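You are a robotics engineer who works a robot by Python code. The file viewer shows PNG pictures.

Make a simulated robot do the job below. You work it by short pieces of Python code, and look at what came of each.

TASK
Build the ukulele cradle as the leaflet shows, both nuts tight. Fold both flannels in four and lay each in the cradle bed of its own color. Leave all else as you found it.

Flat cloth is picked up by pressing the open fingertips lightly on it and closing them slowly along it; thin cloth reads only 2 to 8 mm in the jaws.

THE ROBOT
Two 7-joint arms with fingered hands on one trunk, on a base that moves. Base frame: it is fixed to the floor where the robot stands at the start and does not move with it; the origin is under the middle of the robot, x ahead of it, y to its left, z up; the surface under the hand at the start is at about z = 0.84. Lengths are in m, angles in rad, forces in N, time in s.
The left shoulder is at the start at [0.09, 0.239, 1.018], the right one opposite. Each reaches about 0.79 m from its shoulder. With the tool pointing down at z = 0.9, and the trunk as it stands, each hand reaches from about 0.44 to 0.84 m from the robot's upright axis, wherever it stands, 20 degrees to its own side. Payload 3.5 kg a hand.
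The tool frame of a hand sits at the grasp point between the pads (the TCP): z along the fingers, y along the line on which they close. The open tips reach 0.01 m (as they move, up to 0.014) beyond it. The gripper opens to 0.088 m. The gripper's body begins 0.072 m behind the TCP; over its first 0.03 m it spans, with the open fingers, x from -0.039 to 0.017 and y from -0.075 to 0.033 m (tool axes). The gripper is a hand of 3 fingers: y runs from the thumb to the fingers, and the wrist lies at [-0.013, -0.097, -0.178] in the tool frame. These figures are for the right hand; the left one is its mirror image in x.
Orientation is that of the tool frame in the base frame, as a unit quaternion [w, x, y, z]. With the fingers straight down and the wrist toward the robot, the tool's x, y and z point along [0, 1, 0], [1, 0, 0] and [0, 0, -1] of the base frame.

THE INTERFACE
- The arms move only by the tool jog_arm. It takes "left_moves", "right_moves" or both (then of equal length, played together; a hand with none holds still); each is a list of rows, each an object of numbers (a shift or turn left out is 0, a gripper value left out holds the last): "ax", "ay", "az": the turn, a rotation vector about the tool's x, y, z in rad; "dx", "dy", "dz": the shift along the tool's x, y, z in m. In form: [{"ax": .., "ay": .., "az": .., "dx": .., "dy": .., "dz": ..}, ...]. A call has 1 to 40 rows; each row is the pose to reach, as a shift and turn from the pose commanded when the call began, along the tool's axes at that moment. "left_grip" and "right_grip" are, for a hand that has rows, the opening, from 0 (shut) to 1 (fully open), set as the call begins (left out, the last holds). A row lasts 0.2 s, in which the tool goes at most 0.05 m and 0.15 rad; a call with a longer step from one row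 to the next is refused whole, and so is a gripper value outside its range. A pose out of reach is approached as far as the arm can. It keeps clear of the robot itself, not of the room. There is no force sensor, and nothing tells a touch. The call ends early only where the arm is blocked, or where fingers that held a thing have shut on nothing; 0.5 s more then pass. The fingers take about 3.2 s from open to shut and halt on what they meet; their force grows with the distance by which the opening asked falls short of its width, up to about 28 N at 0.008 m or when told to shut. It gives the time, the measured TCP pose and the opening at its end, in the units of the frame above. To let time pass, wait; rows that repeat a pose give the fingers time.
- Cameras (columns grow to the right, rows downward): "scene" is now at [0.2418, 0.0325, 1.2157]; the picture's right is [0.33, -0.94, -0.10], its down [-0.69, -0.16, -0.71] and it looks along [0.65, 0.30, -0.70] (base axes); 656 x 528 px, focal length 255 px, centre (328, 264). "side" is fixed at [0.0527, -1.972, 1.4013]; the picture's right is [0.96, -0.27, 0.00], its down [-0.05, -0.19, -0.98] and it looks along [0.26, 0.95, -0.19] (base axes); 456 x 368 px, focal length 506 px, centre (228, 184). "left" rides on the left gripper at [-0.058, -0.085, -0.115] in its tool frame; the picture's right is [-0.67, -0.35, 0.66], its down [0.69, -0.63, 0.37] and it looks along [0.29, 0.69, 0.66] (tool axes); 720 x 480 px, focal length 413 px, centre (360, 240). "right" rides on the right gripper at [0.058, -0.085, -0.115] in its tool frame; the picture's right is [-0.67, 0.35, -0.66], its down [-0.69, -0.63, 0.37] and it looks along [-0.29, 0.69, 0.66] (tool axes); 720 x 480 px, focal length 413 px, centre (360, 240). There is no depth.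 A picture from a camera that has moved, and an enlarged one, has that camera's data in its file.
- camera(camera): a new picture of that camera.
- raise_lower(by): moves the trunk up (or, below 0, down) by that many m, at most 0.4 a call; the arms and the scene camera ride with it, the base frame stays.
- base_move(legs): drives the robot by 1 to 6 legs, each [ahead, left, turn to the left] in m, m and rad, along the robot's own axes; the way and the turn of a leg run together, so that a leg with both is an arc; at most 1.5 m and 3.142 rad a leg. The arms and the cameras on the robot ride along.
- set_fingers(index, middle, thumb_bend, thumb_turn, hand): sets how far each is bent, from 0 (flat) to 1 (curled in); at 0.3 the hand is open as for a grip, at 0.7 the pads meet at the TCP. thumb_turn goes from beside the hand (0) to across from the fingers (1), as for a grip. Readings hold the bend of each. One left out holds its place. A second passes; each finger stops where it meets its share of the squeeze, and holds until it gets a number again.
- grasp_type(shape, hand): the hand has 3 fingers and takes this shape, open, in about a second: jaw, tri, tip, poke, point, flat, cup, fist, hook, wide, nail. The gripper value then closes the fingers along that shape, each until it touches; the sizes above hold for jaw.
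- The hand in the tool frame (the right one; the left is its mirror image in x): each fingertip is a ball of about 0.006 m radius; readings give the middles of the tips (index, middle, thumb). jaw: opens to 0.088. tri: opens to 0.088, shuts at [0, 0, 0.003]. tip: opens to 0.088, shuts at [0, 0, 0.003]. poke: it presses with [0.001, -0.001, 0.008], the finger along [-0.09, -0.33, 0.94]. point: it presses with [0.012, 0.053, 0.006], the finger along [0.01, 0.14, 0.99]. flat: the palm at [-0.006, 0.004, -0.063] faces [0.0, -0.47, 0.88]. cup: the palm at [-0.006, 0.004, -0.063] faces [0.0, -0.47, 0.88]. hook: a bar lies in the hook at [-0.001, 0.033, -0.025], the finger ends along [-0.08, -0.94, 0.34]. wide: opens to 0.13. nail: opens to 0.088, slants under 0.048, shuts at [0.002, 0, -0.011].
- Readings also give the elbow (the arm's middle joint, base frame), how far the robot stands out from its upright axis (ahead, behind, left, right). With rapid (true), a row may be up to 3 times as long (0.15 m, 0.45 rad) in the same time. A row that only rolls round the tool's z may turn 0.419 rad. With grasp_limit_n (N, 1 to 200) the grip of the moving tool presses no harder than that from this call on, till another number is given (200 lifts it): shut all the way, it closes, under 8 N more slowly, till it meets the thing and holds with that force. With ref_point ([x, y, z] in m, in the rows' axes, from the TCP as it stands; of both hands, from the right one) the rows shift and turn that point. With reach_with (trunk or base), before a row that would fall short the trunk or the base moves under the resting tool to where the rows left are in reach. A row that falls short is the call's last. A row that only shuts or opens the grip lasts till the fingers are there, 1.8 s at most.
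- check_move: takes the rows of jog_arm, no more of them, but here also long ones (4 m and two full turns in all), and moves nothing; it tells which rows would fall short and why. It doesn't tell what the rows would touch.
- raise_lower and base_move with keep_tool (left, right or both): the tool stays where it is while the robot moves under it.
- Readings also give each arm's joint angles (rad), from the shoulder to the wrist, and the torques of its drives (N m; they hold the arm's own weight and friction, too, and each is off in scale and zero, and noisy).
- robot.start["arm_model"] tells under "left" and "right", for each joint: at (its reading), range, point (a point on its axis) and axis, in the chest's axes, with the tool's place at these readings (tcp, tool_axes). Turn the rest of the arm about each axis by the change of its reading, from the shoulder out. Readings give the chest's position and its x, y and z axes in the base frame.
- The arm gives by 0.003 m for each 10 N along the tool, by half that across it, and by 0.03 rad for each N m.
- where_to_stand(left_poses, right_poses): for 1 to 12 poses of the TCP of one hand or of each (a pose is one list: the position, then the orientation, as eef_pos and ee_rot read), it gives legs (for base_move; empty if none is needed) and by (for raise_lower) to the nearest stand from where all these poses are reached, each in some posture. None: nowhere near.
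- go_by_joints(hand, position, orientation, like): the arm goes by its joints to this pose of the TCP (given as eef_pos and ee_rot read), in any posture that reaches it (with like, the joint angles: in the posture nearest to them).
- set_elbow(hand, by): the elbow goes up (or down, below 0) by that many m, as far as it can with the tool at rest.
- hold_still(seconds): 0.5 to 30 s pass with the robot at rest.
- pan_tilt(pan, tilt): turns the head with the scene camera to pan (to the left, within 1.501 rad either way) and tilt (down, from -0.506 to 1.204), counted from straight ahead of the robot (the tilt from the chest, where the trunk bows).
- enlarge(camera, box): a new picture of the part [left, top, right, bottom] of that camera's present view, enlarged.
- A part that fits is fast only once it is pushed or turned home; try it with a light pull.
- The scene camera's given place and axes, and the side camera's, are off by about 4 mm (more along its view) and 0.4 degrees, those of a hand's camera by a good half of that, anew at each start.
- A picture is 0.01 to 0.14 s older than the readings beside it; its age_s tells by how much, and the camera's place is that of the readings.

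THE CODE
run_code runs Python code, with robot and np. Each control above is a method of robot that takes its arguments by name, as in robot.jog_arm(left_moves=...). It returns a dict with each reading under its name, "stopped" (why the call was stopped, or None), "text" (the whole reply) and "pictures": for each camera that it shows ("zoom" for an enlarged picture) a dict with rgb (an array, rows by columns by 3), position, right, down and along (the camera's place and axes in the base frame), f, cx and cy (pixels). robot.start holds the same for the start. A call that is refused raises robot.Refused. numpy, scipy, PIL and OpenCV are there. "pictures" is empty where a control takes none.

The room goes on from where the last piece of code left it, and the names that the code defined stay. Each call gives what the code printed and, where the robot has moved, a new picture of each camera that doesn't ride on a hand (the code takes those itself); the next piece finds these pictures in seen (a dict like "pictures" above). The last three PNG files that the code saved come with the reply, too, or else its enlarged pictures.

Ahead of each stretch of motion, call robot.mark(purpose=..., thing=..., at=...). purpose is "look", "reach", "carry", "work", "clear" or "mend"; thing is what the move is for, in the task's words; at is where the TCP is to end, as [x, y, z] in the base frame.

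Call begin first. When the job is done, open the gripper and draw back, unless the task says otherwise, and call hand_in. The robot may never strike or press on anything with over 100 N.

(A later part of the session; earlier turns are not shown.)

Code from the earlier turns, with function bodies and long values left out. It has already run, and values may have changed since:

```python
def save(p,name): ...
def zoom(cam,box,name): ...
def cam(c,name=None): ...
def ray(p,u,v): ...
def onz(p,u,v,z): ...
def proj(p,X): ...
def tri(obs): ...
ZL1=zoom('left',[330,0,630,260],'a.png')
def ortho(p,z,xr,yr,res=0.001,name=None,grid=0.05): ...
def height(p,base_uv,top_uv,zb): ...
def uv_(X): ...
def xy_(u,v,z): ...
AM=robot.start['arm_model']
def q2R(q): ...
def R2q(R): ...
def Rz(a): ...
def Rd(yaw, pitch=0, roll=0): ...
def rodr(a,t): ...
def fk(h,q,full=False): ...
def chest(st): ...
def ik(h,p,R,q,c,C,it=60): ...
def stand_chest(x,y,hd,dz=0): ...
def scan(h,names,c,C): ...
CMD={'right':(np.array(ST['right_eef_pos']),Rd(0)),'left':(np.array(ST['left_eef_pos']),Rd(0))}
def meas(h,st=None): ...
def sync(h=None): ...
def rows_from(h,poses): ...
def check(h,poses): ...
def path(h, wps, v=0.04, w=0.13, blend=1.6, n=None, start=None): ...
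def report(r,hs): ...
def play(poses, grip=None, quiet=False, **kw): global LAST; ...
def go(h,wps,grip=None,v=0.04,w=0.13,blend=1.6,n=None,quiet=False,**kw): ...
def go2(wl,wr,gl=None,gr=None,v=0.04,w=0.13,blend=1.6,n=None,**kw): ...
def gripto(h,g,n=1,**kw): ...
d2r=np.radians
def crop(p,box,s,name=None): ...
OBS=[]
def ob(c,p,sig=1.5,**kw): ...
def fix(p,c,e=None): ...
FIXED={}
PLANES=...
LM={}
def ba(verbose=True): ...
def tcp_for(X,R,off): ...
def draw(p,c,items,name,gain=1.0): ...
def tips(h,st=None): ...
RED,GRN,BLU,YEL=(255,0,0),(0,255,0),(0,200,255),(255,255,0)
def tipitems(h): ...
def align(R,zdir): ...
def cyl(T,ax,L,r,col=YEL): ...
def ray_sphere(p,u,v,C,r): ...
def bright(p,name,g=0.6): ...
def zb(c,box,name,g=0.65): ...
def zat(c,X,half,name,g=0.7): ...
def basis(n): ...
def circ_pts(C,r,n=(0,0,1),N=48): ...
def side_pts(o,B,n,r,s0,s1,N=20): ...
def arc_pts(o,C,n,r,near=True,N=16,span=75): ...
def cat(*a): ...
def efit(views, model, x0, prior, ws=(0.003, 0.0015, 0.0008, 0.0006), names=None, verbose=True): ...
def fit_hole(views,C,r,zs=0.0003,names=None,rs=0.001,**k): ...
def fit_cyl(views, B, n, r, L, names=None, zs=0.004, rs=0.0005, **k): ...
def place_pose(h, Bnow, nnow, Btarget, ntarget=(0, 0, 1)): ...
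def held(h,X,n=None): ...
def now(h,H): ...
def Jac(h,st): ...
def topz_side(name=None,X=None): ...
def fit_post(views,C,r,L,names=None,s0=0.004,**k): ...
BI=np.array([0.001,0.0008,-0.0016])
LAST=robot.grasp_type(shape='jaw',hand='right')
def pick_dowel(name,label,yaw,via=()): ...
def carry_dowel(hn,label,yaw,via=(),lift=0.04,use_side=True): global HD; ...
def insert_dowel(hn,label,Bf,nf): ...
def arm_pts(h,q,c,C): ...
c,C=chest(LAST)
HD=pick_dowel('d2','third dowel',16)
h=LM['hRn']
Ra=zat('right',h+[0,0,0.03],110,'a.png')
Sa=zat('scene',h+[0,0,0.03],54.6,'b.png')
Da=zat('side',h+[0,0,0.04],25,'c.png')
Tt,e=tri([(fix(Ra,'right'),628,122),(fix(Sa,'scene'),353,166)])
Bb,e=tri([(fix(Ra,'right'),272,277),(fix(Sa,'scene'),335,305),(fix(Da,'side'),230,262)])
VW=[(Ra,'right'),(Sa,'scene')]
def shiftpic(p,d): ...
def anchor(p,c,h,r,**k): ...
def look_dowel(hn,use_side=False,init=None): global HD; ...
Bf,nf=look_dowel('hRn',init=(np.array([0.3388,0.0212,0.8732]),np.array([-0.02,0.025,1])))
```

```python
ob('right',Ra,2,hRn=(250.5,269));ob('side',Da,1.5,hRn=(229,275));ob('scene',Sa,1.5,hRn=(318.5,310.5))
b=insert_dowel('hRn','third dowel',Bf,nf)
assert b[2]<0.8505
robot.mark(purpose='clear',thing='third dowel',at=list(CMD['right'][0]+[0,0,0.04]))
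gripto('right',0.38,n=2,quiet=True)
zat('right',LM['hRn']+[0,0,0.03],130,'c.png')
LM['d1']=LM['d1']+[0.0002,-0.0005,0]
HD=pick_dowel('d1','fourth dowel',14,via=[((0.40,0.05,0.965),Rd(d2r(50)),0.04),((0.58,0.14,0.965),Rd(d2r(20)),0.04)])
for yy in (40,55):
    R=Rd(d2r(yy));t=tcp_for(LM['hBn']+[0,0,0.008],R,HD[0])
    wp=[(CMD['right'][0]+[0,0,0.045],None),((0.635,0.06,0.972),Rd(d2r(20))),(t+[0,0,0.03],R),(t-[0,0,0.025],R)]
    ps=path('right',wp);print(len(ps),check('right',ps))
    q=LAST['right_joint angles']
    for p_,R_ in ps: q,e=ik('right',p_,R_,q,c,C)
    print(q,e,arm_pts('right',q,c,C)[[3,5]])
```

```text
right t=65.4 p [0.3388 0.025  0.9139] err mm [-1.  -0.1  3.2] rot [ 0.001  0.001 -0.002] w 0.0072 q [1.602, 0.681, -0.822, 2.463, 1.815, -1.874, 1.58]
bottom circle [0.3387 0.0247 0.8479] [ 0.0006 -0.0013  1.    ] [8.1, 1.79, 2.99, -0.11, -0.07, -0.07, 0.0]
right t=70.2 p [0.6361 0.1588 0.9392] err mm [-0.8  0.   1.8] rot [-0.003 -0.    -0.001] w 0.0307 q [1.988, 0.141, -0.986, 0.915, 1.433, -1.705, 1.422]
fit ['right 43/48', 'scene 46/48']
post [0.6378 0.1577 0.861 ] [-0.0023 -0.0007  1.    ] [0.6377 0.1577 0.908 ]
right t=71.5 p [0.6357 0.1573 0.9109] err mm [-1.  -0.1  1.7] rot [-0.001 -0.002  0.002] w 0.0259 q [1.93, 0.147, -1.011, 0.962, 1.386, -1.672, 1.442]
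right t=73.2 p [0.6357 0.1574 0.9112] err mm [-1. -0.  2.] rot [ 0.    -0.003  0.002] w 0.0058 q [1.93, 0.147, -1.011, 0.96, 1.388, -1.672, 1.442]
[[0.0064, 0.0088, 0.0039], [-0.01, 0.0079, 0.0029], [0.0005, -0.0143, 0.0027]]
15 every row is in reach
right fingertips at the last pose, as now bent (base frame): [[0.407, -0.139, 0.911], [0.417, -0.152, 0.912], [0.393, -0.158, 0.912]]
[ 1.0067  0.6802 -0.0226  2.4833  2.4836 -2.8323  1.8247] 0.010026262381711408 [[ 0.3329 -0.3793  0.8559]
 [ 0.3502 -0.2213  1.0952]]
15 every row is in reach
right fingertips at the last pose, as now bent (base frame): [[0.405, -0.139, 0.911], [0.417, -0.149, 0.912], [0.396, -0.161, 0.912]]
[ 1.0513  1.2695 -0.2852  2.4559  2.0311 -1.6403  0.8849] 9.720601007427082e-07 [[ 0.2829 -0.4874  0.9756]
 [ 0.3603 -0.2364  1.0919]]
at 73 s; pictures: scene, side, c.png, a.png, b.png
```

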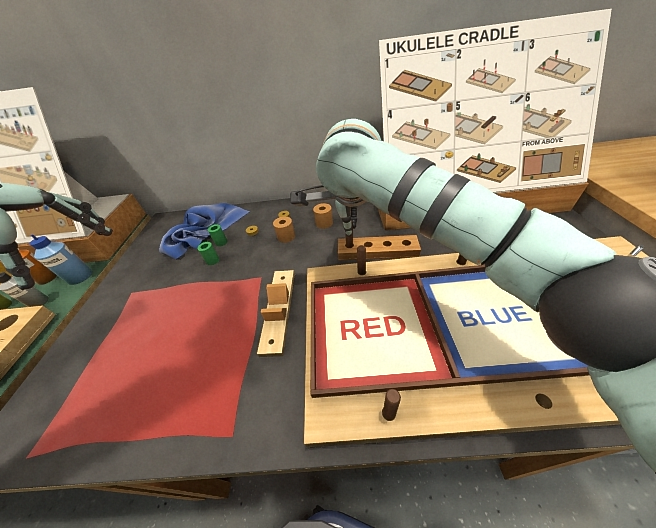

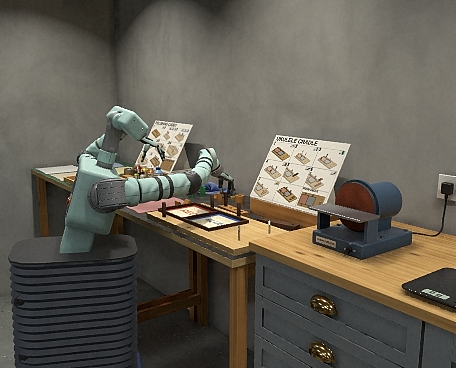

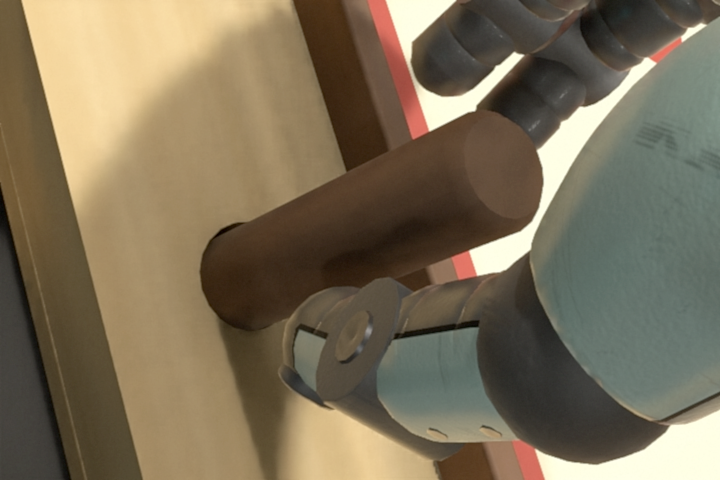

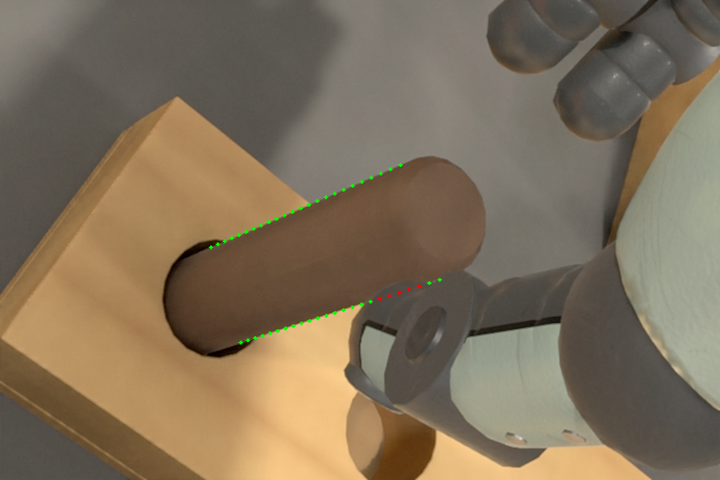

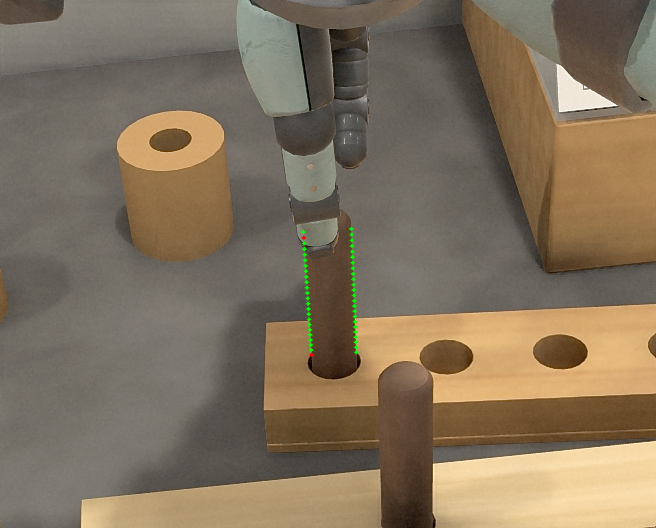

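```python
def carry_dowel2(hn,label,yaw,via,lift):
    h=LM[hn];R=Rd(d2r(yaw));p=CMD['right'][0]
    t=tcp_for(h+[0,0,0.008],R,HD[0])+BI
    wp=[(p+[0,0,0.022],None,0.012),(p+[0,0,lift],None,0.02),*via,(t+[0,0,0.025],R,0.035),(t,R,0.009)]
    txt=check('right',path('right',wp));print(txt);assert txt.startswith('every')
    robot.mark(purpose='carry',thing=label,at=list(t-[0,0,0.025]))
    go('right',wp)
carry_dowel2('hBn','fourth dowel',70,[((0.615,0.06,0.972),Rd(d2r(25)),0.04)],0.05)
HD=(HD[0]+[0,0,0.0008],HD[1])
Bf,nf=look_dowel('hBn');print(LAST['right_elbow'])
```

```text
every row is in reach
right fingertips at the last pose, as now bent (base frame): [[0.403, -0.139, 0.935], [0.418, -0.145, 0.936], [0.401, -0.162, 0.936]]
right t=77.5 p [ 0.4052 -0.1501  0.9396] err mm [-1.8 -0.9  2.1] rot [0.001 0.004 0.001] w 0.007 q [1.108, 1.215, -0.229, 2.346, 2.281, -1.731, 0.632]
anchor right [-0.0003  0.0016  0.    ]
anchor scene [0. 0. 0.]
fit ['right 51/56', 'scene 53/56']
pred [ 0.4057 -0.1483  0.8736] [ 0.0045 -0.0005  1.    ] fit [ 0.4038 -0.1514  0.8746] [0.0461 0.0156 0.9988] off [-0.003  -0.0032  0.0087]
[0.297, -0.479, 0.973]
at 77 s; pictures: scene, side, a.png, b.png
```

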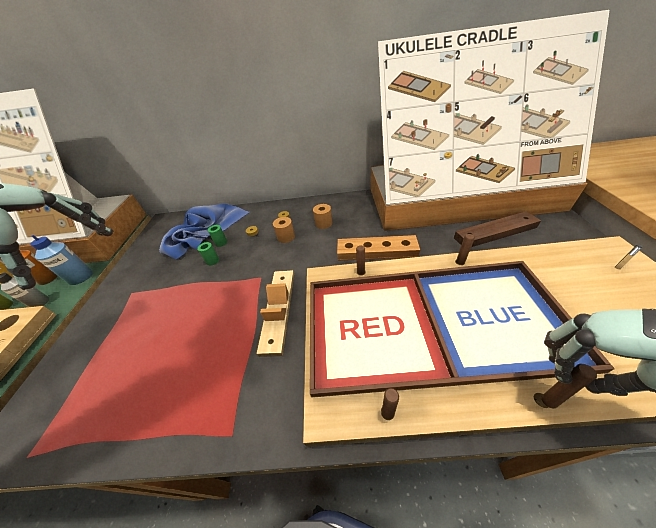

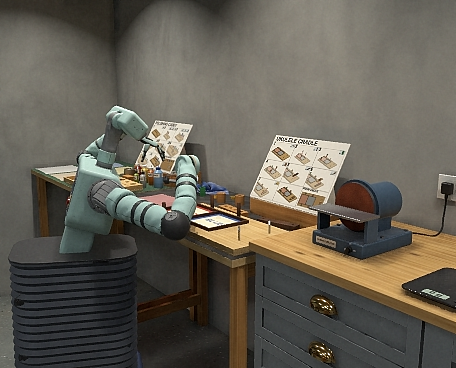

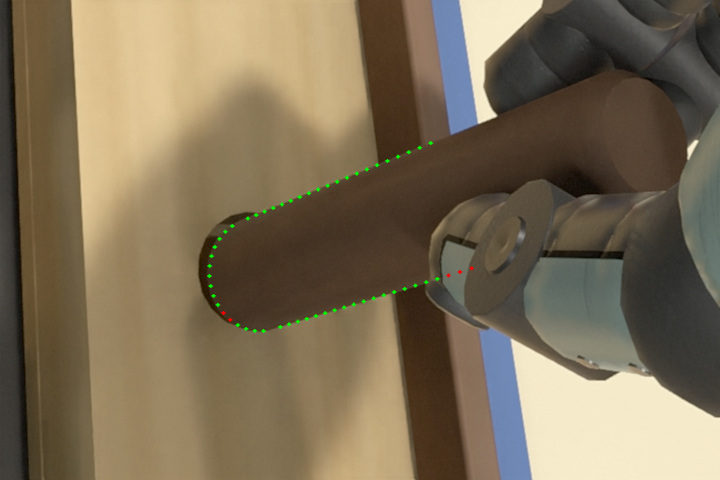

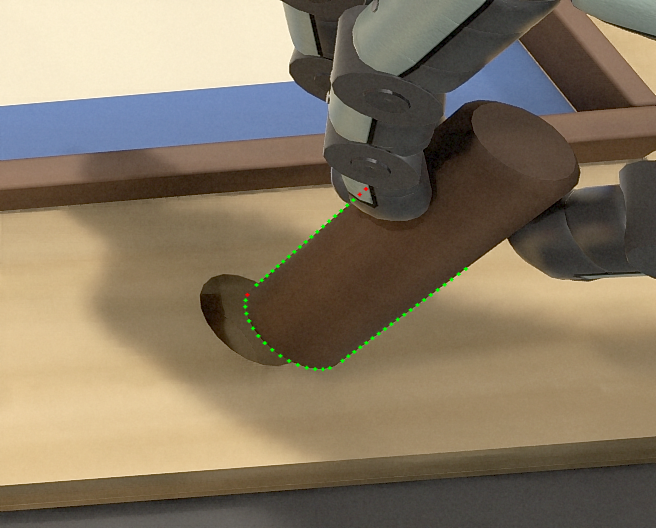

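```python
b=insert_dowel('hBn','fourth dowel',Bf,nf)
assert b[2]<0.8505
robot.mark(purpose='clear',thing='fourth dowel',at=list(CMD['right'][0]+[0,0,0.04]))
gripto('right',0.4,n=2,quiet=True)
zat('right',LM['hBn']+[0,0,0.03],130,'a.png')
Zg=zb('scene',[170,195,279,283],'b.png');Zr=zb('scene',[240,185,349,273],'c.png')
```

```text
right t=79.1 p [ 0.4047 -0.1476  0.913 ] err mm [-2.2 -0.5  3.6] rot [ 0.002 -0.002  0.001] w 0.0072 q [0.984, 1.176, -0.197, 2.405, 2.143, -1.684, 0.583]
bottom circle [ 0.4067 -0.1478  0.848 ] [-0.0057 -0.0016  1.    ] [5.96, 5.04, 2.12, -0.01, -0.08, -0.31, -0.05]
at 81 s; pictures: scene, side, a.png, b.png, c.png
```

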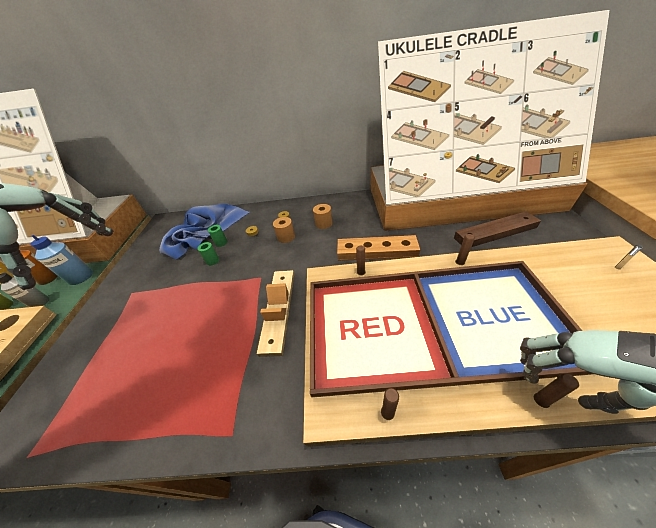

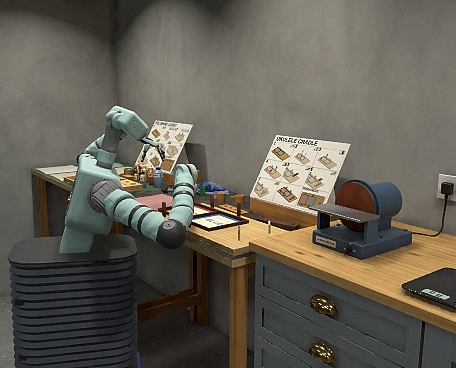

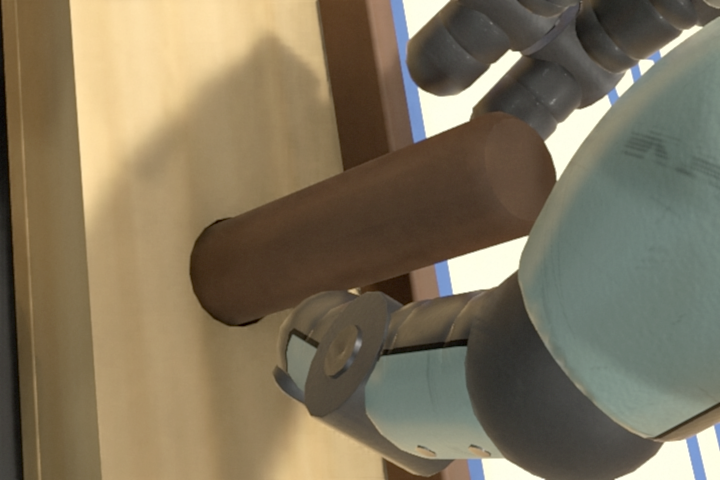

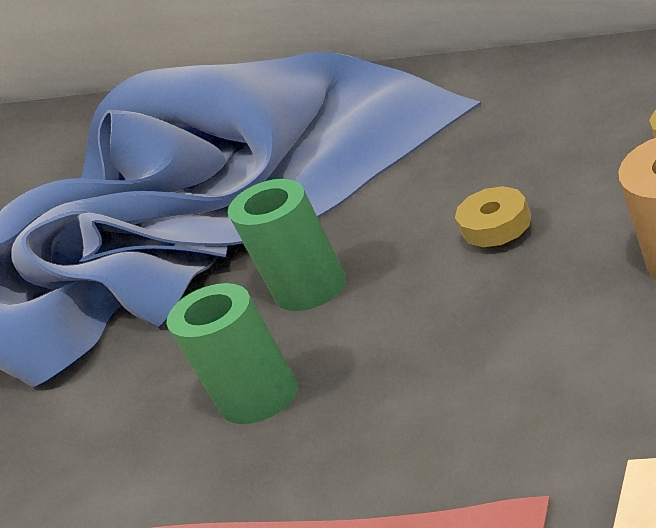

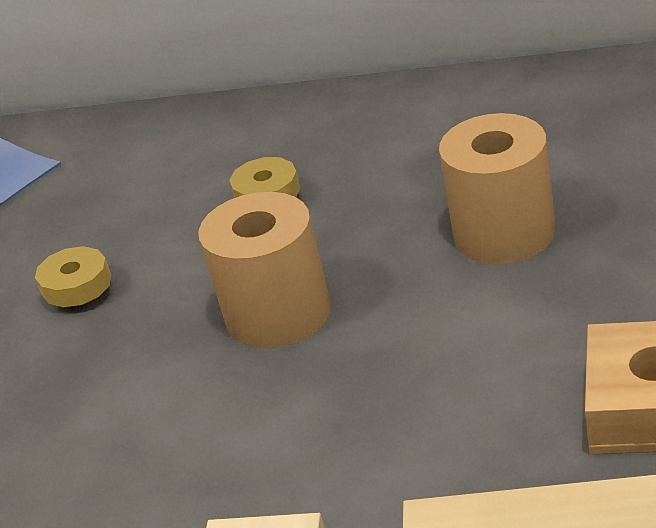

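```python
def fit_tube(views,T,ro,ri,H,names=None,n=(0,0,1),free_tilt=False,pri=None,**k):
    # T: centre of the top face
    n=np.array(n)/n[2]
    def m(x,o,i):
        nn=np.array([x[6],x[7],1]);nn=nn/np.linalg.norm(nn);Bc=x[:3]-nn*x[5]
        return cat(circ_pts(x[:3],x[3],nn,36),circ_pts(x[:3],x[4],nn,28),side_pts(o,Bc,nn,x[3],0.002,x[5]-0.002,12),arc_pts(o,Bc,nn,x[3],N=20))
    t=0.08 if free_tilt else 1e-4
    return efit(views,m,[*T,ro,ri,H,n[0],n[1]],pri or [.004,.004,.003,.002,.002,.003,t,t],names=names,**k)
TB={}
TB['gA']=fit_tube([(Zg,'scene'),(ZL1,'left')],LM['greenA'],0.015,0.009,0.044,names=['a.png','b.png']);print(TB['gA'])
TB['gB']=fit_tube([(Zg,'scene'),(ZL1,'left')],LM['greenB'],0.015,0.009,0.044);print(TB['gB'])
TB['r1']=fit_tube([(Zr,'scene'),(ZL1,'left')],LM['roll1'],0.0225,0.009,0.044);print(TB['r1'])
TB['r2']=fit_tube([(Zr,'scene')],onz(fix(Zr,'scene'),492,142,TB['r1'][2]),*TB['r1'][3:6],names=['c.png'],pri=[.004,.004,.0001,.0001,.0001,.0001,1e-4,1e-4]);print(TB['r2'])
c,C=chest(LAST)
def scan2(h,P,seed,yaws=range(-105,106,15)):
    for k,X in P.items():
        s=''
        for yaw in yaws:
            q,e=ik(h,X,Rd(d2r(yaw)),seed,c,C,60);m=AM[h]['rng'];mar=min((q-m[:,0]).min(),(m[:,1]-q).min(),q[3]-0.35)
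            s+=' %4d'%yaw if e<1e-3 and mar>0.08 else '    .'
        print('%5s'%k,s)
seed=[1.7,0.7,-0.8,1.6,1.6,-1.8,1.4]
scan2('left',{'gA':[*TB['gA'][:2],0.87],'gB':[*TB['gB'][:2],0.87],'r1':[*TB['r1'][:2],0.87],'r2':[*TB['r2'][:2],0.87],**{k:[*LM[k][:2],0.93] for k in('hRf','hRn','hBf','hBn')},'n1':[*LM['nut1'][:2],0.85],'n2':[*LM['nut2'][:2],0.85],'rest':[0.45,0.24,0.86]},seed)
```

```text
fit ['scene 108/108', 'left 106/108']
[ 0.5398  0.4597  0.885   0.0149  0.0085  0.0447 -0.     -0.    ]
fit ['scene 106/108', 'left 85/108']
[ 0.602   0.4805  0.8853  0.0149  0.0085  0.0446 -0.      0.    ]
fit ['scene 108/108', 'left 105/108']
[ 0.6576  0.3251  0.8852  0.0219  0.0085  0.0447 -0.      0.    ]
fit ['scene 108/108']
[ 0.7293  0.2511  0.8852  0.0219  0.0085  0.0448 -0.     -0.    ]
   gA     .    .  -75  -60  -45  -30  -15    0   15   30   45   60   75    .    .
   gB     .    .  -75  -60  -45  -30  -15    0   15   30   45   60   75   90    .
   r1     .  -90  -75  -60  -45  -30  -15    0   15   30   45   60   75    .    .
   r2     .    .    .  -60  -45  -30  -15    0   15   30   45   60   75    .    .
  hRf  -105  -90  -75  -60  -45  -30  -15    0   15   30    .    .    .    .    .
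  hRn  -105  -90    .    .    .    .    .    .    .    .    .    .    .    .    .
  hBf  -105  -90  -75  -60  -45  -30  -15    0   15   30   45   60    .    .    .
  hBn  -105  -90  -75  -60  -45  -30  -15    0    .    .    .    .    .    .    .
   n1     .    .  -75  -60  -45  -30  -15    0   15   30   45   60   75   90    .
   n2     .    .    .    .  -45  -30  -15    0   15   30   45   60   75    .    .
 rest  -105  -90  -75  -60  -45  -30    .    .    .    .    .    .    .    .    .
at 81 s; pictures: a.png, b.png, c.png
```

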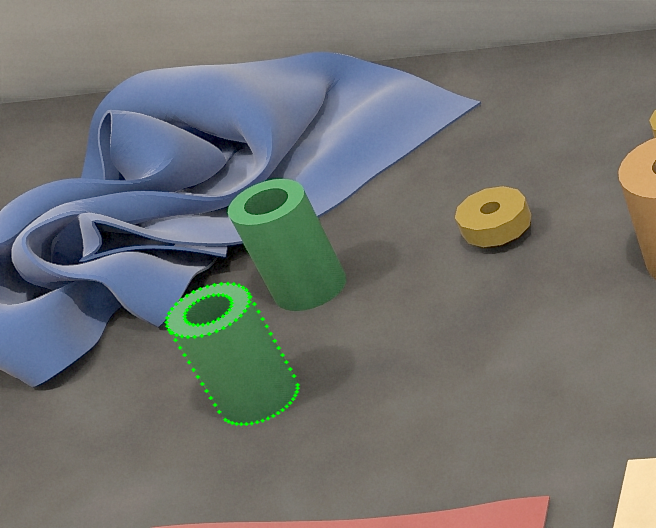

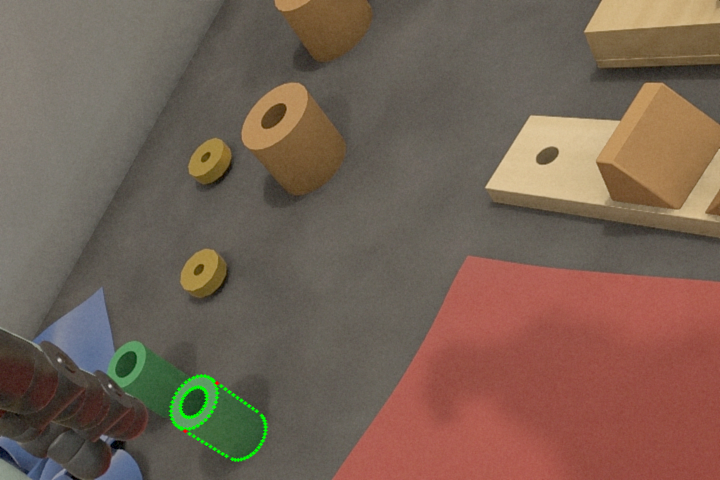

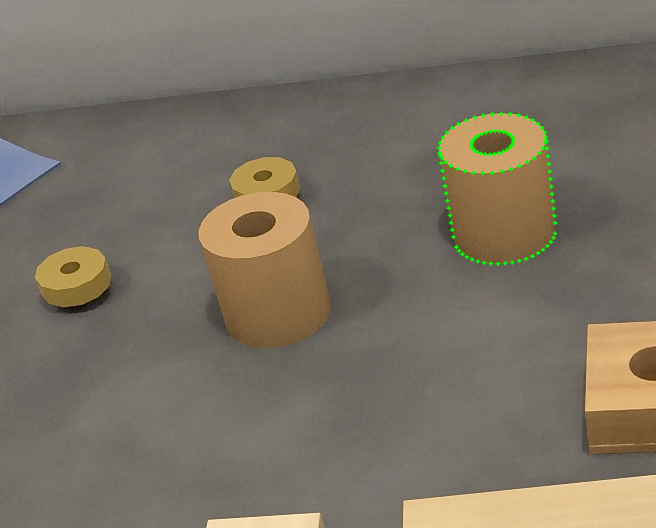

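```python
sync('left');CMD['left']=(CMD['left'][0],Rd(0));print(CMD['left'][0])
Rl=Rd(d2r(-45))
gA=np.r_[TB['gA'][:2],0.875]
wp=[(gA+[-0.02,0,0.09],Rl),(gA,Rl),(gA+[0,0,0.06],Rl),(np.r_[LM['hRf'][:2],0.98],Rl),(np.r_[LM['hRf'][:2],0.90],Rl)]
ps=path('left',wp);print(len(ps),check('left',ps))
q=LAST['left_joint angles']
for i,(p_,R_) in enumerate(ps):
    q,e=ik('left',p_,R_,q,c,C)
    if i%3==0: print(p_,q,round(e,4),arm_pts('left',q,c,C)[3])
p=CMD['right'][0]
wr=[(p+[0,0,0.05],None,0.02),((0.56,-0.36,1.02),Rd(d2r(25)))]
print(check('right',path('right',wr)))
```

```text
[0.348  0.4396 1.04  ]
23 every row is in reach
left fingertips at the last pose, as now bent (base frame): [[0.592, 0.073, 0.9], [0.603, 0.082, 0.899], [0.526, 0.146, 0.901]]
[0.3571 0.4407 1.036 ] [-0.5678  1.4597  1.577   2.1149  2.3864 -1.9106  0.9659] 0.0 [0.0452 0.538  1.042 ]
[0.4357 0.4498 1.0017] [-0.4023  1.6133  1.167   1.843   2.3676 -1.6213  0.3598] 0.0 [0.0957 0.5402 1.0553]
[0.5143 0.4588 0.9609] [-0.3917  1.964   0.7195  1.4352  2.7579 -1.3376 -0.446 ] 0.0 [0.1663 0.5147 1.1195]
[0.5395 0.4597 0.8985] [-0.9579  2.0708  1.0629  1.3367  2.8323 -1.1573 -0.703 ] 0.0 [0.1973 0.5045 1.1161]
[0.5447 0.384  0.9448] [-0.804   2.0904  1.1105  1.5146  2.6585 -1.152  -0.3802] 0.0 [0.2004 0.4985 1.1289]
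[0.5521 0.2695 0.9596] [-0.7132  2.2465  1.12    1.6846  2.487  -1.0014 -0.0657] 0.0 [0.2335 0.4702 1.1515]
[0.5595 0.1551 0.9744] [-0.6369  2.5054  1.1226  1.6971  2.4013 -0.8909  0.2003] 0.0 [0.2772 0.4114 1.1826]
[0.5623 0.1121 0.9129] [-1.1219  2.5356  1.5966  1.7811  1.9421 -0.9449  0.5198] 0.0652 [0.3109 0.42   1.1148]
every row is in reach
right fingertips at the last pose, as now bent (base frame): [[0.578, -0.346, 1.018], [0.584, -0.36, 1.018], [0.537, -0.37, 1.019]]
at 81 s; pictures: scene, side
```

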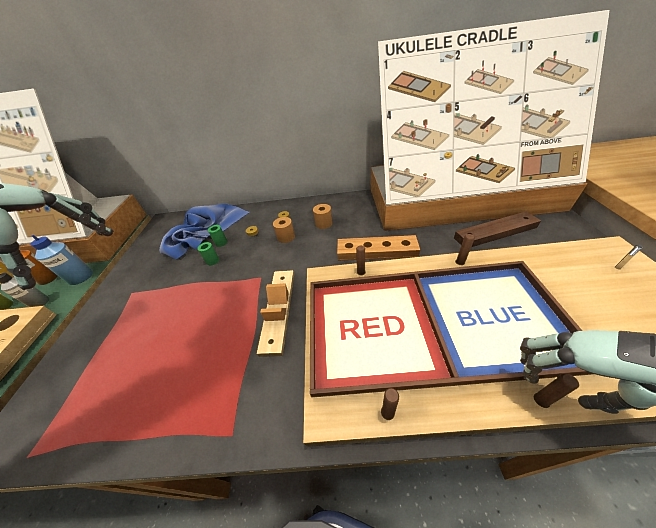

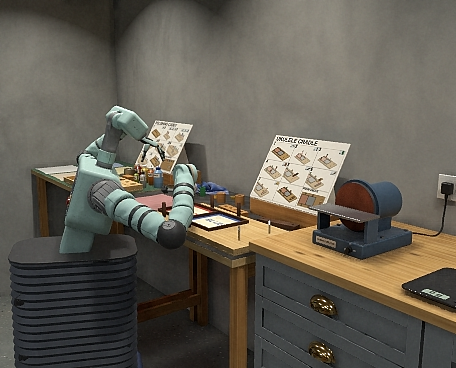

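```python
def P_(k,z): return np.r_[(TB[k] if k in TB else LM[k])[:2],z]
def Y(a): return Rd(d2r(a))
print(check('left',[(P_('gA',0.96),Y(-45)),(P_('gA',0.875),Y(-45)),(P_('hRn',0.98),Y(-70)),(P_('hRn',0.9),Y(-70)),(P_('r1',0.97),Y(-30)),(P_('r1',0.875),Y(-30)),(P_('hBn',0.98),Y(-70)),(P_('hBn',0.9),Y(-70)),(P_('r2',0.97),Y(-15)),(P_('r2',0.875),Y(-15)),(P_('hBf',0.98),Y(-50)),(P_('hBf',0.9),Y(-50))]))
pt=np.array([0.51,0.455,0.99]);qt,e=ik('left',pt,Y(-35),[1.25,1.4,-0.4,1.8,2.0,-1.7,1.0],c,C);print(qt,e)
q0=np.array(LAST['left_joint angles'])
for s in np.linspace(0,1,7):
    q=q0+(qt-q0)*s;p_,R_=fk('left',q);print(c+C@p_,(C@R_)[:,2],arm_pts('left',q,c,C)[3])
```

```text
every row is in reach
left fingertips at the last pose, as now bent (base frame): [[0.657, -0.103, 0.9], [0.668, -0.094, 0.899], [0.597, -0.024, 0.901]]
[ 0.5099  1.6914  0.2158  1.552   2.4523 -1.6515  0.0679] 2.53426517223257e-05
[0.345  0.4395 1.0421] [ 0.0014 -0.0005 -1.    ] [0.038  0.5367 1.0426]
[0.3742 0.4369 1.0281] [-0.021  -0.0537 -0.9984] [0.066  0.5412 1.0319]
[0.404  0.4336 1.0159] [-0.0381 -0.0815 -0.996 ] [0.0935 0.5428 1.0271]
[0.4335 0.4317 1.0056] [-0.0463 -0.0868 -0.9952] [0.1192 0.5422 1.0278]
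[0.4615 0.4332 0.9976] [-0.0433 -0.0731 -0.9964] [0.1418 0.5399 1.0333]
[0.4874 0.4404 0.9922] [-0.0277 -0.0434 -0.9987] [0.1603 0.5364 1.0427]
[0.51  0.455 0.99 ] [ 0. -0. -1.] [0.1741 0.5324 1.0547]
at 81 s; pictures: scene, side
```

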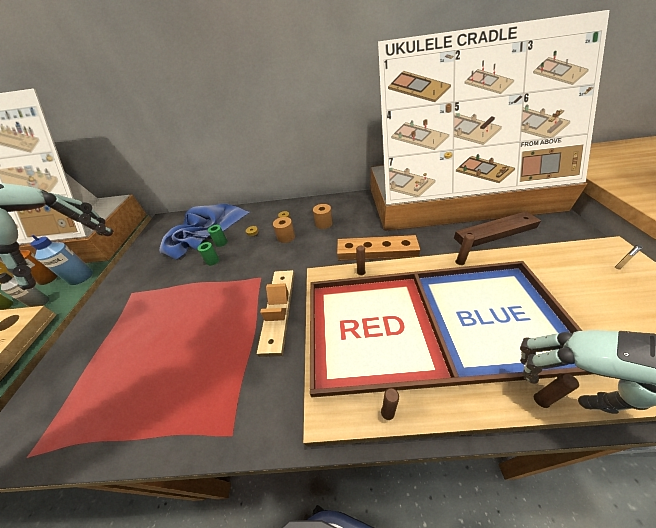

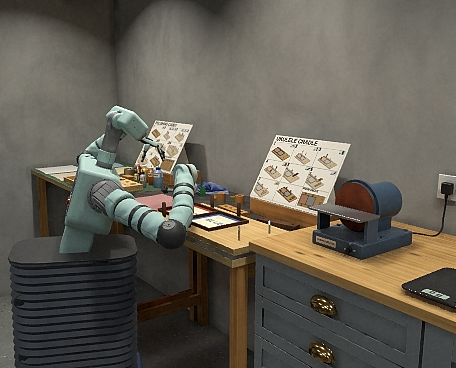

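```python
robot.mark(purpose='reach',thing='first green sleeve',at=list(gA))
BL=np.array([0.001,-0.0005,-0.0016])
go2([(gA+[-0.01,0,0.09],Y(-42)),(gA+BL+[0,0,0.045],Y(-45),0.02)],wr,gl=0.6)
print(LAST['left_elbow'],LAST['right_elbow'],LAST['left_fingertips'])
L1=cam('left','a.png');L1z=zat('left',gA,150,'b.png');S1z=zat('scene',gA+[0,0,0.02],54.6,'c.png')
```

```text
left t=84.0 p [0.5395 0.4583 0.9203] err mm [-1.3 -0.9  1.9] rot [ 0.003 -0.001  0.   ] w 0.0542 q [-0.675, 2.061, 0.827, 1.358, 2.855, -1.204, -0.654]
right t=84.0 p [ 0.5585 -0.3597  1.021 ] err mm [-1.5  0.3  1. ] rot [-0.004 -0.002  0.001] w 0.0362 q [1.161, 1.471, -0.178, 1.688, 2.192, -1.859, 0.67]
[0.191, 0.503, 1.126] [0.257, -0.507, 1.036] [[-0.0052, 0.0315, 0.0033], [0.009, 0.0329, 0.0028], [0.0001, -0.0338, 0.0024]]
at 84 s; pictures: scene, side, a.png, b.png, c.png
```

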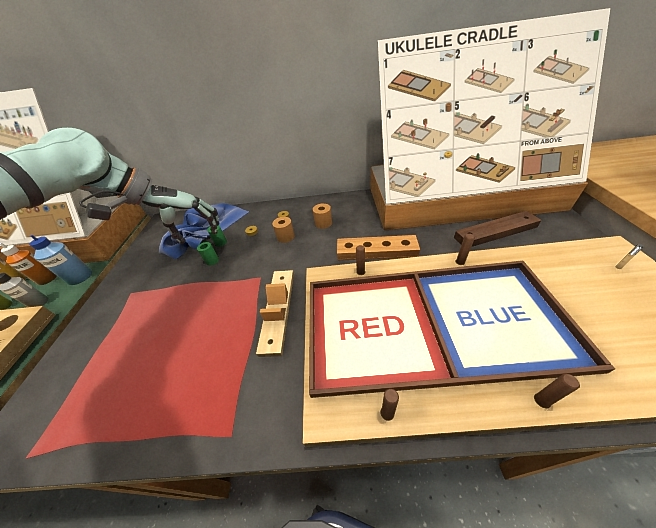

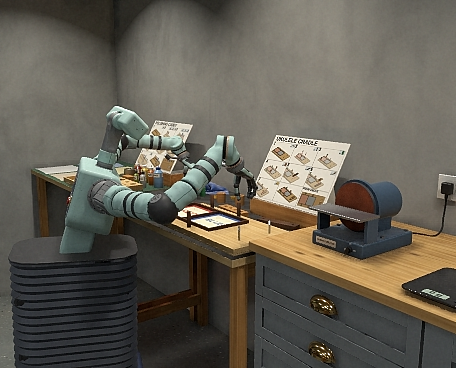

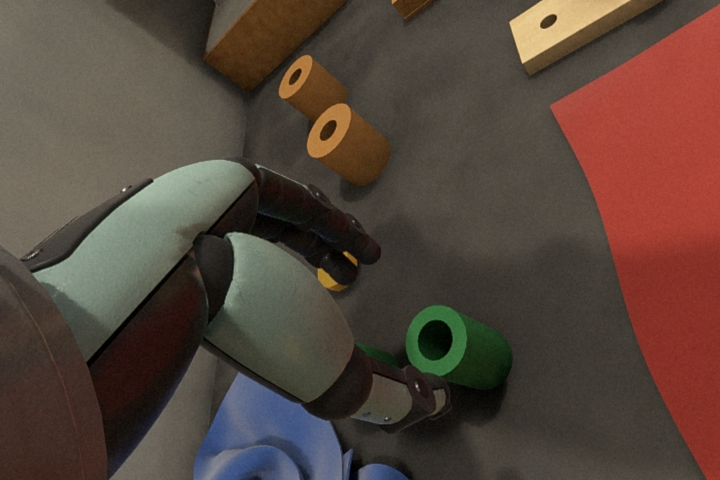

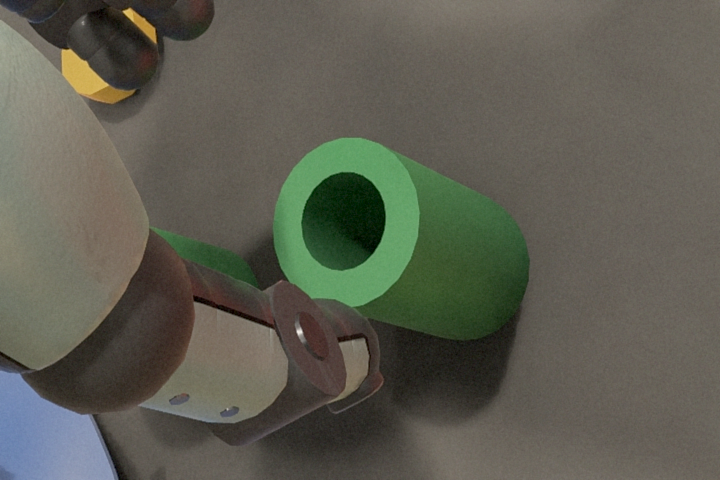

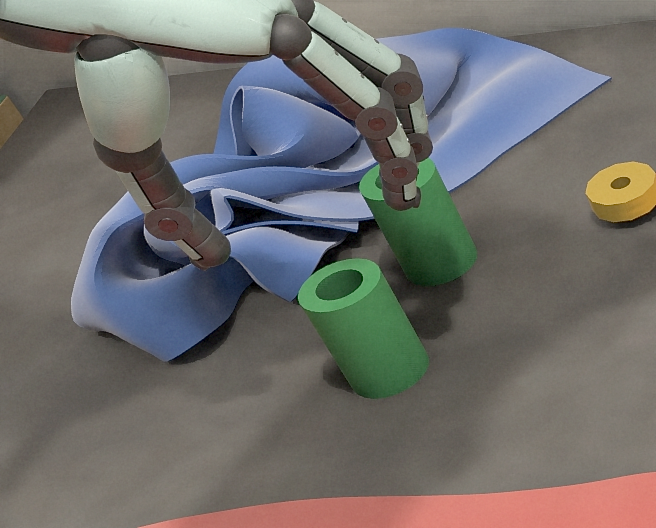

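```python
def ob_circle(c,p,name,r,C=None,sig=1.0,ws=(0.003,0.0015,0.0008),n=(0,0,1)):
    C=LM[name] if C is None else np.array(C)
    x=efit([(p,c)],lambda x,o,i:circ_pts(x[:3],x[3],n),[*C,r],[.004,.004,.00001,.0003],ws=ws)
    u,v=proj(fix(p,c),x[:3]);OBS.append((c,p,name,u,v,sig));print(name,c,(x[:3]-C)*1000,x[3])
LM['roll2']=TB['r2'][:3].copy()
ob_circle('left',L1z,'greenA',0.0085);ob_circle('scene',S1z,'greenA',0.0085)
ob_circle('left',L1,'roll1',0.0085,sig=0.5);ob_circle('left',L1,'roll2',0.0085,sig=0.5);ob_circle('scene',Zr,'roll2',0.0085);ob_circle('left',L1,'resthole',0.0045,sig=0.5)
ob('left',L1,0.8,redc=(550,105))
PLANES['gr']=['greenA','greenB','roll1','roll2']
p,R=meas('left');ft=np.array(LAST['left_fingertips'])
FIXED['Lidx']=(p+R@[-0.005,0.032,0.003],0.0007);FIXED['Lmid']=(p+R@[0.009,0.0325,0.003],0.0007)
L1y=zb('left',[300,215,420,295],'a.png')
draw(L1y,'left',[('ball',FIXED['Lidx'][0],0.006,RED),('ball',FIXED['Lmid'][0],0.006,GRN)],'a.png',2.5)
draw(S1z,'scene',[('ball',FIXED['Lidx'][0],0.006,RED),('ball',FIXED['Lmid'][0],0.006,GRN),('ball',tips('left')[2],0.006,BLU)],'b.png',1.5)
```

```text
fit ['left 48/48']
greenA left [-2.2719 -0.8509 -0.    ] 0.008500841668951459
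fit ['scene 48/48']
greenA scene [-0.1562  0.3373  0.    ] 0.008551535966859855
fit ['left 48/48']
roll1 left [-3.0585 -1.1223 -0.    ] 0.008069029088600651
fit ['left 44/48']
roll2 left [-2.7879 -0.9613 -0.    ] 0.007809445768164787
fit ['scene 48/48']
roll2 scene [0.0358 0.0131 0.    ] 0.008549010369971976
fit ['left 48/48']
resthole left [-1.7721 -0.5579 -0.    ] 0.004451882069245282
at 84 s; pictures: a.png, b.png
```

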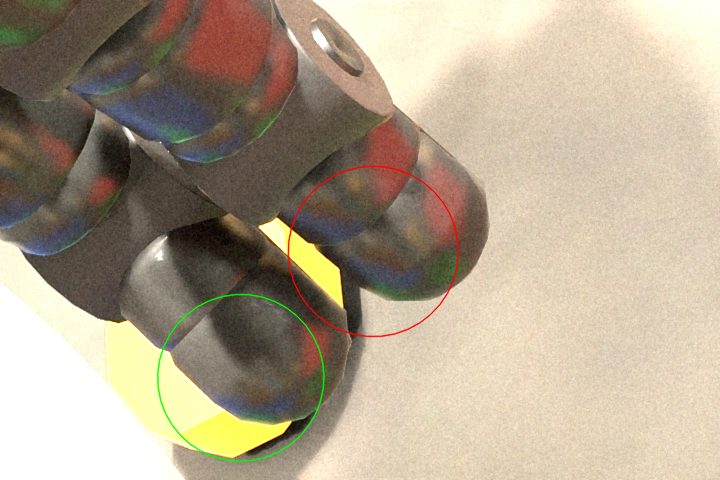

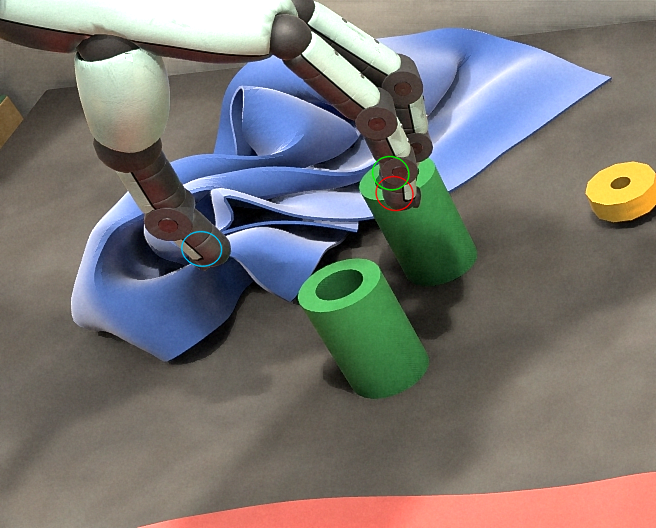

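```python
FIXED['Lth']=(p+R@[0.0,-0.0335,0.0025],0.0007)
ob('left',L1y,6,Lidx=(404,217),Lmid=(266,339));ob('scene',S1z,2,Lidx=(401,193),Lth=(209,248))
ba()
```

```text
cost 14.407130738130746 81
scene [  0.2581  -0.4075 -11.4359   3.1994   2.7443  -1.4233]
side [ 0.5009 -1.0513  0.6791 -1.9733  0.7065  0.1021]
left [-3.5702  1.2092 -1.7967  0.9275 -0.497   0.0335]
right [-0.1632 -0.7537 -0.4955 -1.3454 -1.3229 -4.1896]
Lidx [0.5585 0.432  0.9171]
Lmid [0.5689 0.4414 0.9174]
Lth [0.5158 0.4821 0.9179]
bluec [0.7398 0.4836 0.8415]
boardc [0.545  0.2192 0.8666]
c3 [ 0.7658 -0.3388  0.8666]
d1 [0.6357 0.1591 0.925 ]
d2 [0.6471 0.1208 0.925 ]
d3 [0.6583 0.0825 0.9249]
d4 [0.6697 0.0441 0.925 ]
greenA [0.5384 0.461  0.8856]
greenB [0.6009 0.4816 0.8856]
hBf [ 0.629  -0.0603  0.8666]
hBn [ 0.405  -0.1482  0.8666]
hRf [0.5607 0.1126 0.8666]
hRn [0.337  0.0246 0.8666]
idx2 [0.6764 0.0601 0.9526]
mid2 [0.6802 0.0464 0.9535]
nut1 [0.6514 0.4187 0.8545]
nut2 [0.7304 0.3662 0.8545]
rackBL [0.6514 0.1899 0.862 ]
rackBR [0.7    0.0269 0.862 ]
rackFL [0.6058 0.1761 0.862 ]
rackFR [0.6541 0.0134 0.8619]
redc [0.5186 0.3186 0.8423]
resthole [0.521  0.2664 0.8522]
roll1 [0.6565 0.3262 0.8856]
roll2 [0.7281 0.2519 0.8857]
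sp1 [ 0.7287 -0.0821  0.8598]
sp2 [ 0.8101 -0.1963  0.8598]
studf [ 0.6721 -0.306   0.916 ]
studn [ 0.5421 -0.3573  0.916 ]
at 84 s; pictures: none, as the robot has not moved
```

```python
def errv(h): return meas(h)[0]-CMD[h][0]
Rl=Y(-45)
g=tcp_for(np.r_[LM['greenA'][:2],0.872],Rl,[0.0005,0.001,0.003])-errv('left')
robot.mark(purpose='reach',thing='first green sleeve',at=list(g))
go('left',[(g,Rl,0.012)],grip=0.5)
gripto('left',0,grasp_limit_n=6);print(LAST['left_fingertips'])
HT=held('left',LM['greenA'],np.array([0,0,1.]));print(HT)
La=zat('left',LM['greenA']+[0,0,-0.01],150,'a.png')
# dowel tops now
DT={}
def fit_top(hn,views):
    h=LM[hn];b,n=fit_post(views,h,0.008,0.056,ws=(0.002,0.001,0.0006));DT[hn]=b+n*0.061;print(hn,b,n,DT[hn])
Sa=zat('scene',LM['hRf']+[0,0,0.03],54.6,'b.png');Da=zat('side',LM['hRf']+[0,0,0.04],25,'c.png')
fit_top('hRf',[(Sa,'scene'),(Da,'side')])
t=tcp_for(LM['hRf']+[0,0,0.061+0.045+0.006],Rl,HT[0])+BL
wp=[(g+[0,0,0.04],None,0.02),(g+[0.003,-0.06,0.095],None),(t+[0,0.02,0.014],Rl),(t,Rl,0.01)]
print(check('left',path('left',wp)))
```

```text
left t=85.6 p [0.5379 0.4613 0.8747] err mm [-0.8 -0.9  1.6] rot [ 0.003 -0.001  0.   ] w 0.0439 q [-0.857, 2.07, 0.885, 1.377, 2.868, -1.073, -0.789]
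left t=87.1 p [0.538  0.4613 0.8749] err mm [-0.7 -0.9  1.8] rot [ 0.003 -0.001  0.   ] w 0.0221 q [-0.857, 2.068, 0.885, 1.379, 2.868, -1.073, -0.787]
[[-0.0058, 0.0148, 0.0035], [0.0091, 0.0151, 0.0024], [0.0005, -0.0211, 0.0017]]
(array([ 0.0001,  0.0005, -0.0107]), array([ 0.0026, -0.0011, -1.    ]))
fit ['scene 48/48', 'side 44/48']
hRf [0.5607 0.1132 0.8666] [0.0051 0.0012 1.    ] [0.561  0.1132 0.9276]
every row is in reach
left fingertips at the last pose, as now bent (base frame): [[0.566, 0.097, 0.964], [0.577, 0.107, 0.965], [0.545, 0.126, 0.966]]
at 87 s; pictures: scene, side, a.png, b.png, c.png
```

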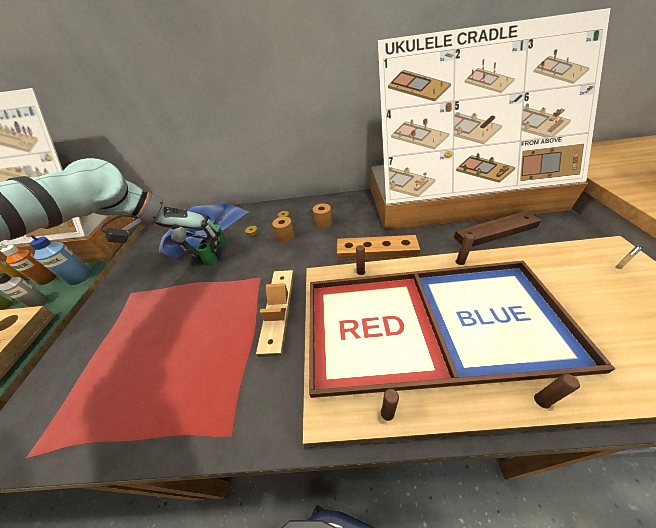

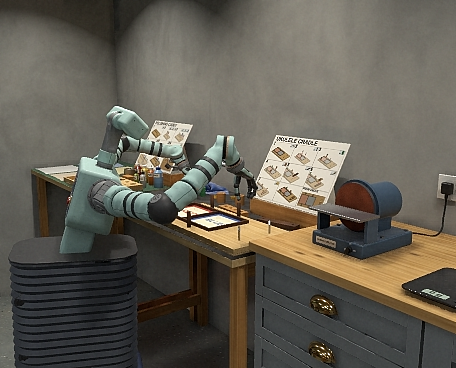

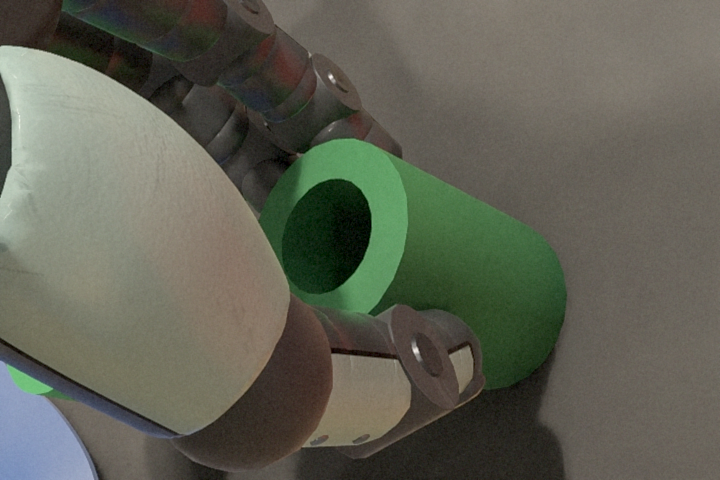

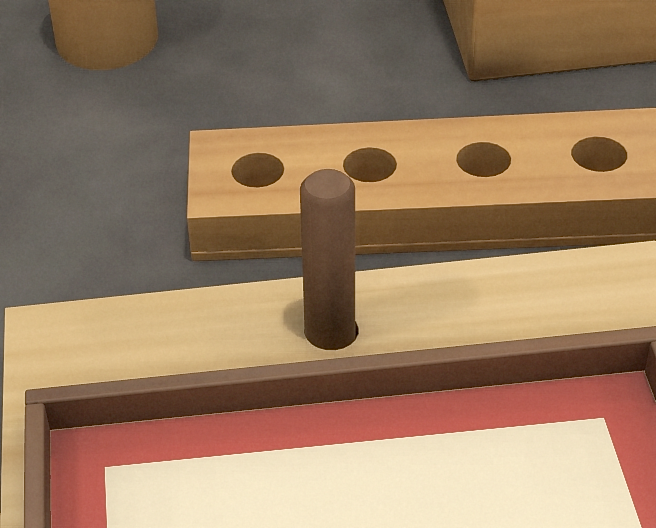

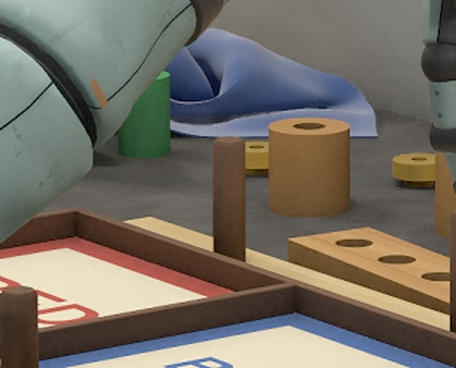

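```python
robot.mark(purpose='carry',thing='first green sleeve',at=list(t-[0,0,0.067]))
go('left',wp);print(LAST['left_elbow'])
def fit_held_tube(views,T,n,ro,H=0.0447,names=None,ws=(0.003,0.0015,0.0008,0.0006),zs=0.0005):
    return fit_tube(views,T,ro,0.0085,H,names=names,n=n,free_tilt=True,pri=[.003,.003,zs,.00003,.00003,.00003,.05,.05],ws=ws)
def look_tube(hn,ro,hand='left',cams=('hand','scene','side'),ws=(0.003,0.0015,0.0008,0.0006)):
    global HT,VW
    h=LM[hn];mid=h+[0,0,0.065]
    VW=[]
    if 'hand' in cams: VW.append((zat(hand,h+[0,0,0.075],150,'a.png'),hand))
    if 'scene' in cams: VW.append((zat('scene',mid,60,'b.png'),'scene'))
    if 'side' in cams: VW.append((zat('side',mid,25,'c.png'),'side'))
    # anchor each view on the dowel
    b0=DT[hn];n0=(DT[hn]-h)/0.061
    for i,(p,c_) in enumerate(VW):
        q=fix(p,c_);d=(h-q['position']);d[2]=0;d/=np.linalg.norm(d);e=np.array([-d[1],d[0],0])
        def m(x,o,j):
            B=h+x[0]*e+x[1]*d;r=[side_pts(o,B,n0,0.008,0.003,0.035 if c_==hand else 0.045,20)]
            if c_!='side': r.append(arc_pts(o,B,(0,0,1),0.0085,N=14))
            return cat(*r)
        x=efit([(p,c_)],m,[0,0],[.002,.002 if c_!='side' else 1e-5],ws=(0.003,0.0012,0.0006));print('anchor',c_,x*1000)
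        VW[i]=(shiftpic(p,-(x[0]*e+x[1]*d)),c_)
    T,n=now(hand,HT)
    x=fit_held_tube(VW,T,n,ro,names=['a.png','b.png','c.png'],ws=ws);n2=np.array([x[6],x[7],1]);n2/=np.linalg.norm(n2)
    Bt=x[:3]-n2*x[5];print('pred',T,n,'fit',x[:3],n2,'bottom-dowel top',Bt-DT[hn]);HT=held(hand,x[:3],n2);return Bt,n2
Bt,nt=look_tube('hRf',0.0149)
```

```text
left t=91.1 p [0.5598 0.1133 0.9688] err mm [-1.5  0.9  2.5] rot [ 0.003 -0.001  0.   ] w 0.0199 q [-0.909, 2.552, 1.513, 1.705, 2.159, -1.044, 0.475]
[0.305, 0.406, 1.1489]
fit ['left 53/54']
anchor left [-0.2264  0.3745]
fit ['scene 53/54']
anchor scene [0.2887 0.066 ]
fit ['side 39/40']
anchor side [-0.0266  0.    ]
fit ['left 93/108', 'scene 102/108', 'side 72/108']
pred [0.5602 0.113  0.9795] [-0. -0.  1.] fit [0.5588 0.1144 0.9784] [-0.0198 -0.0116  0.9997] bottom-dowel top [-0.0014  0.0017  0.0058]
at 91 s; pictures: scene, side, a.png, b.png, c.png
```

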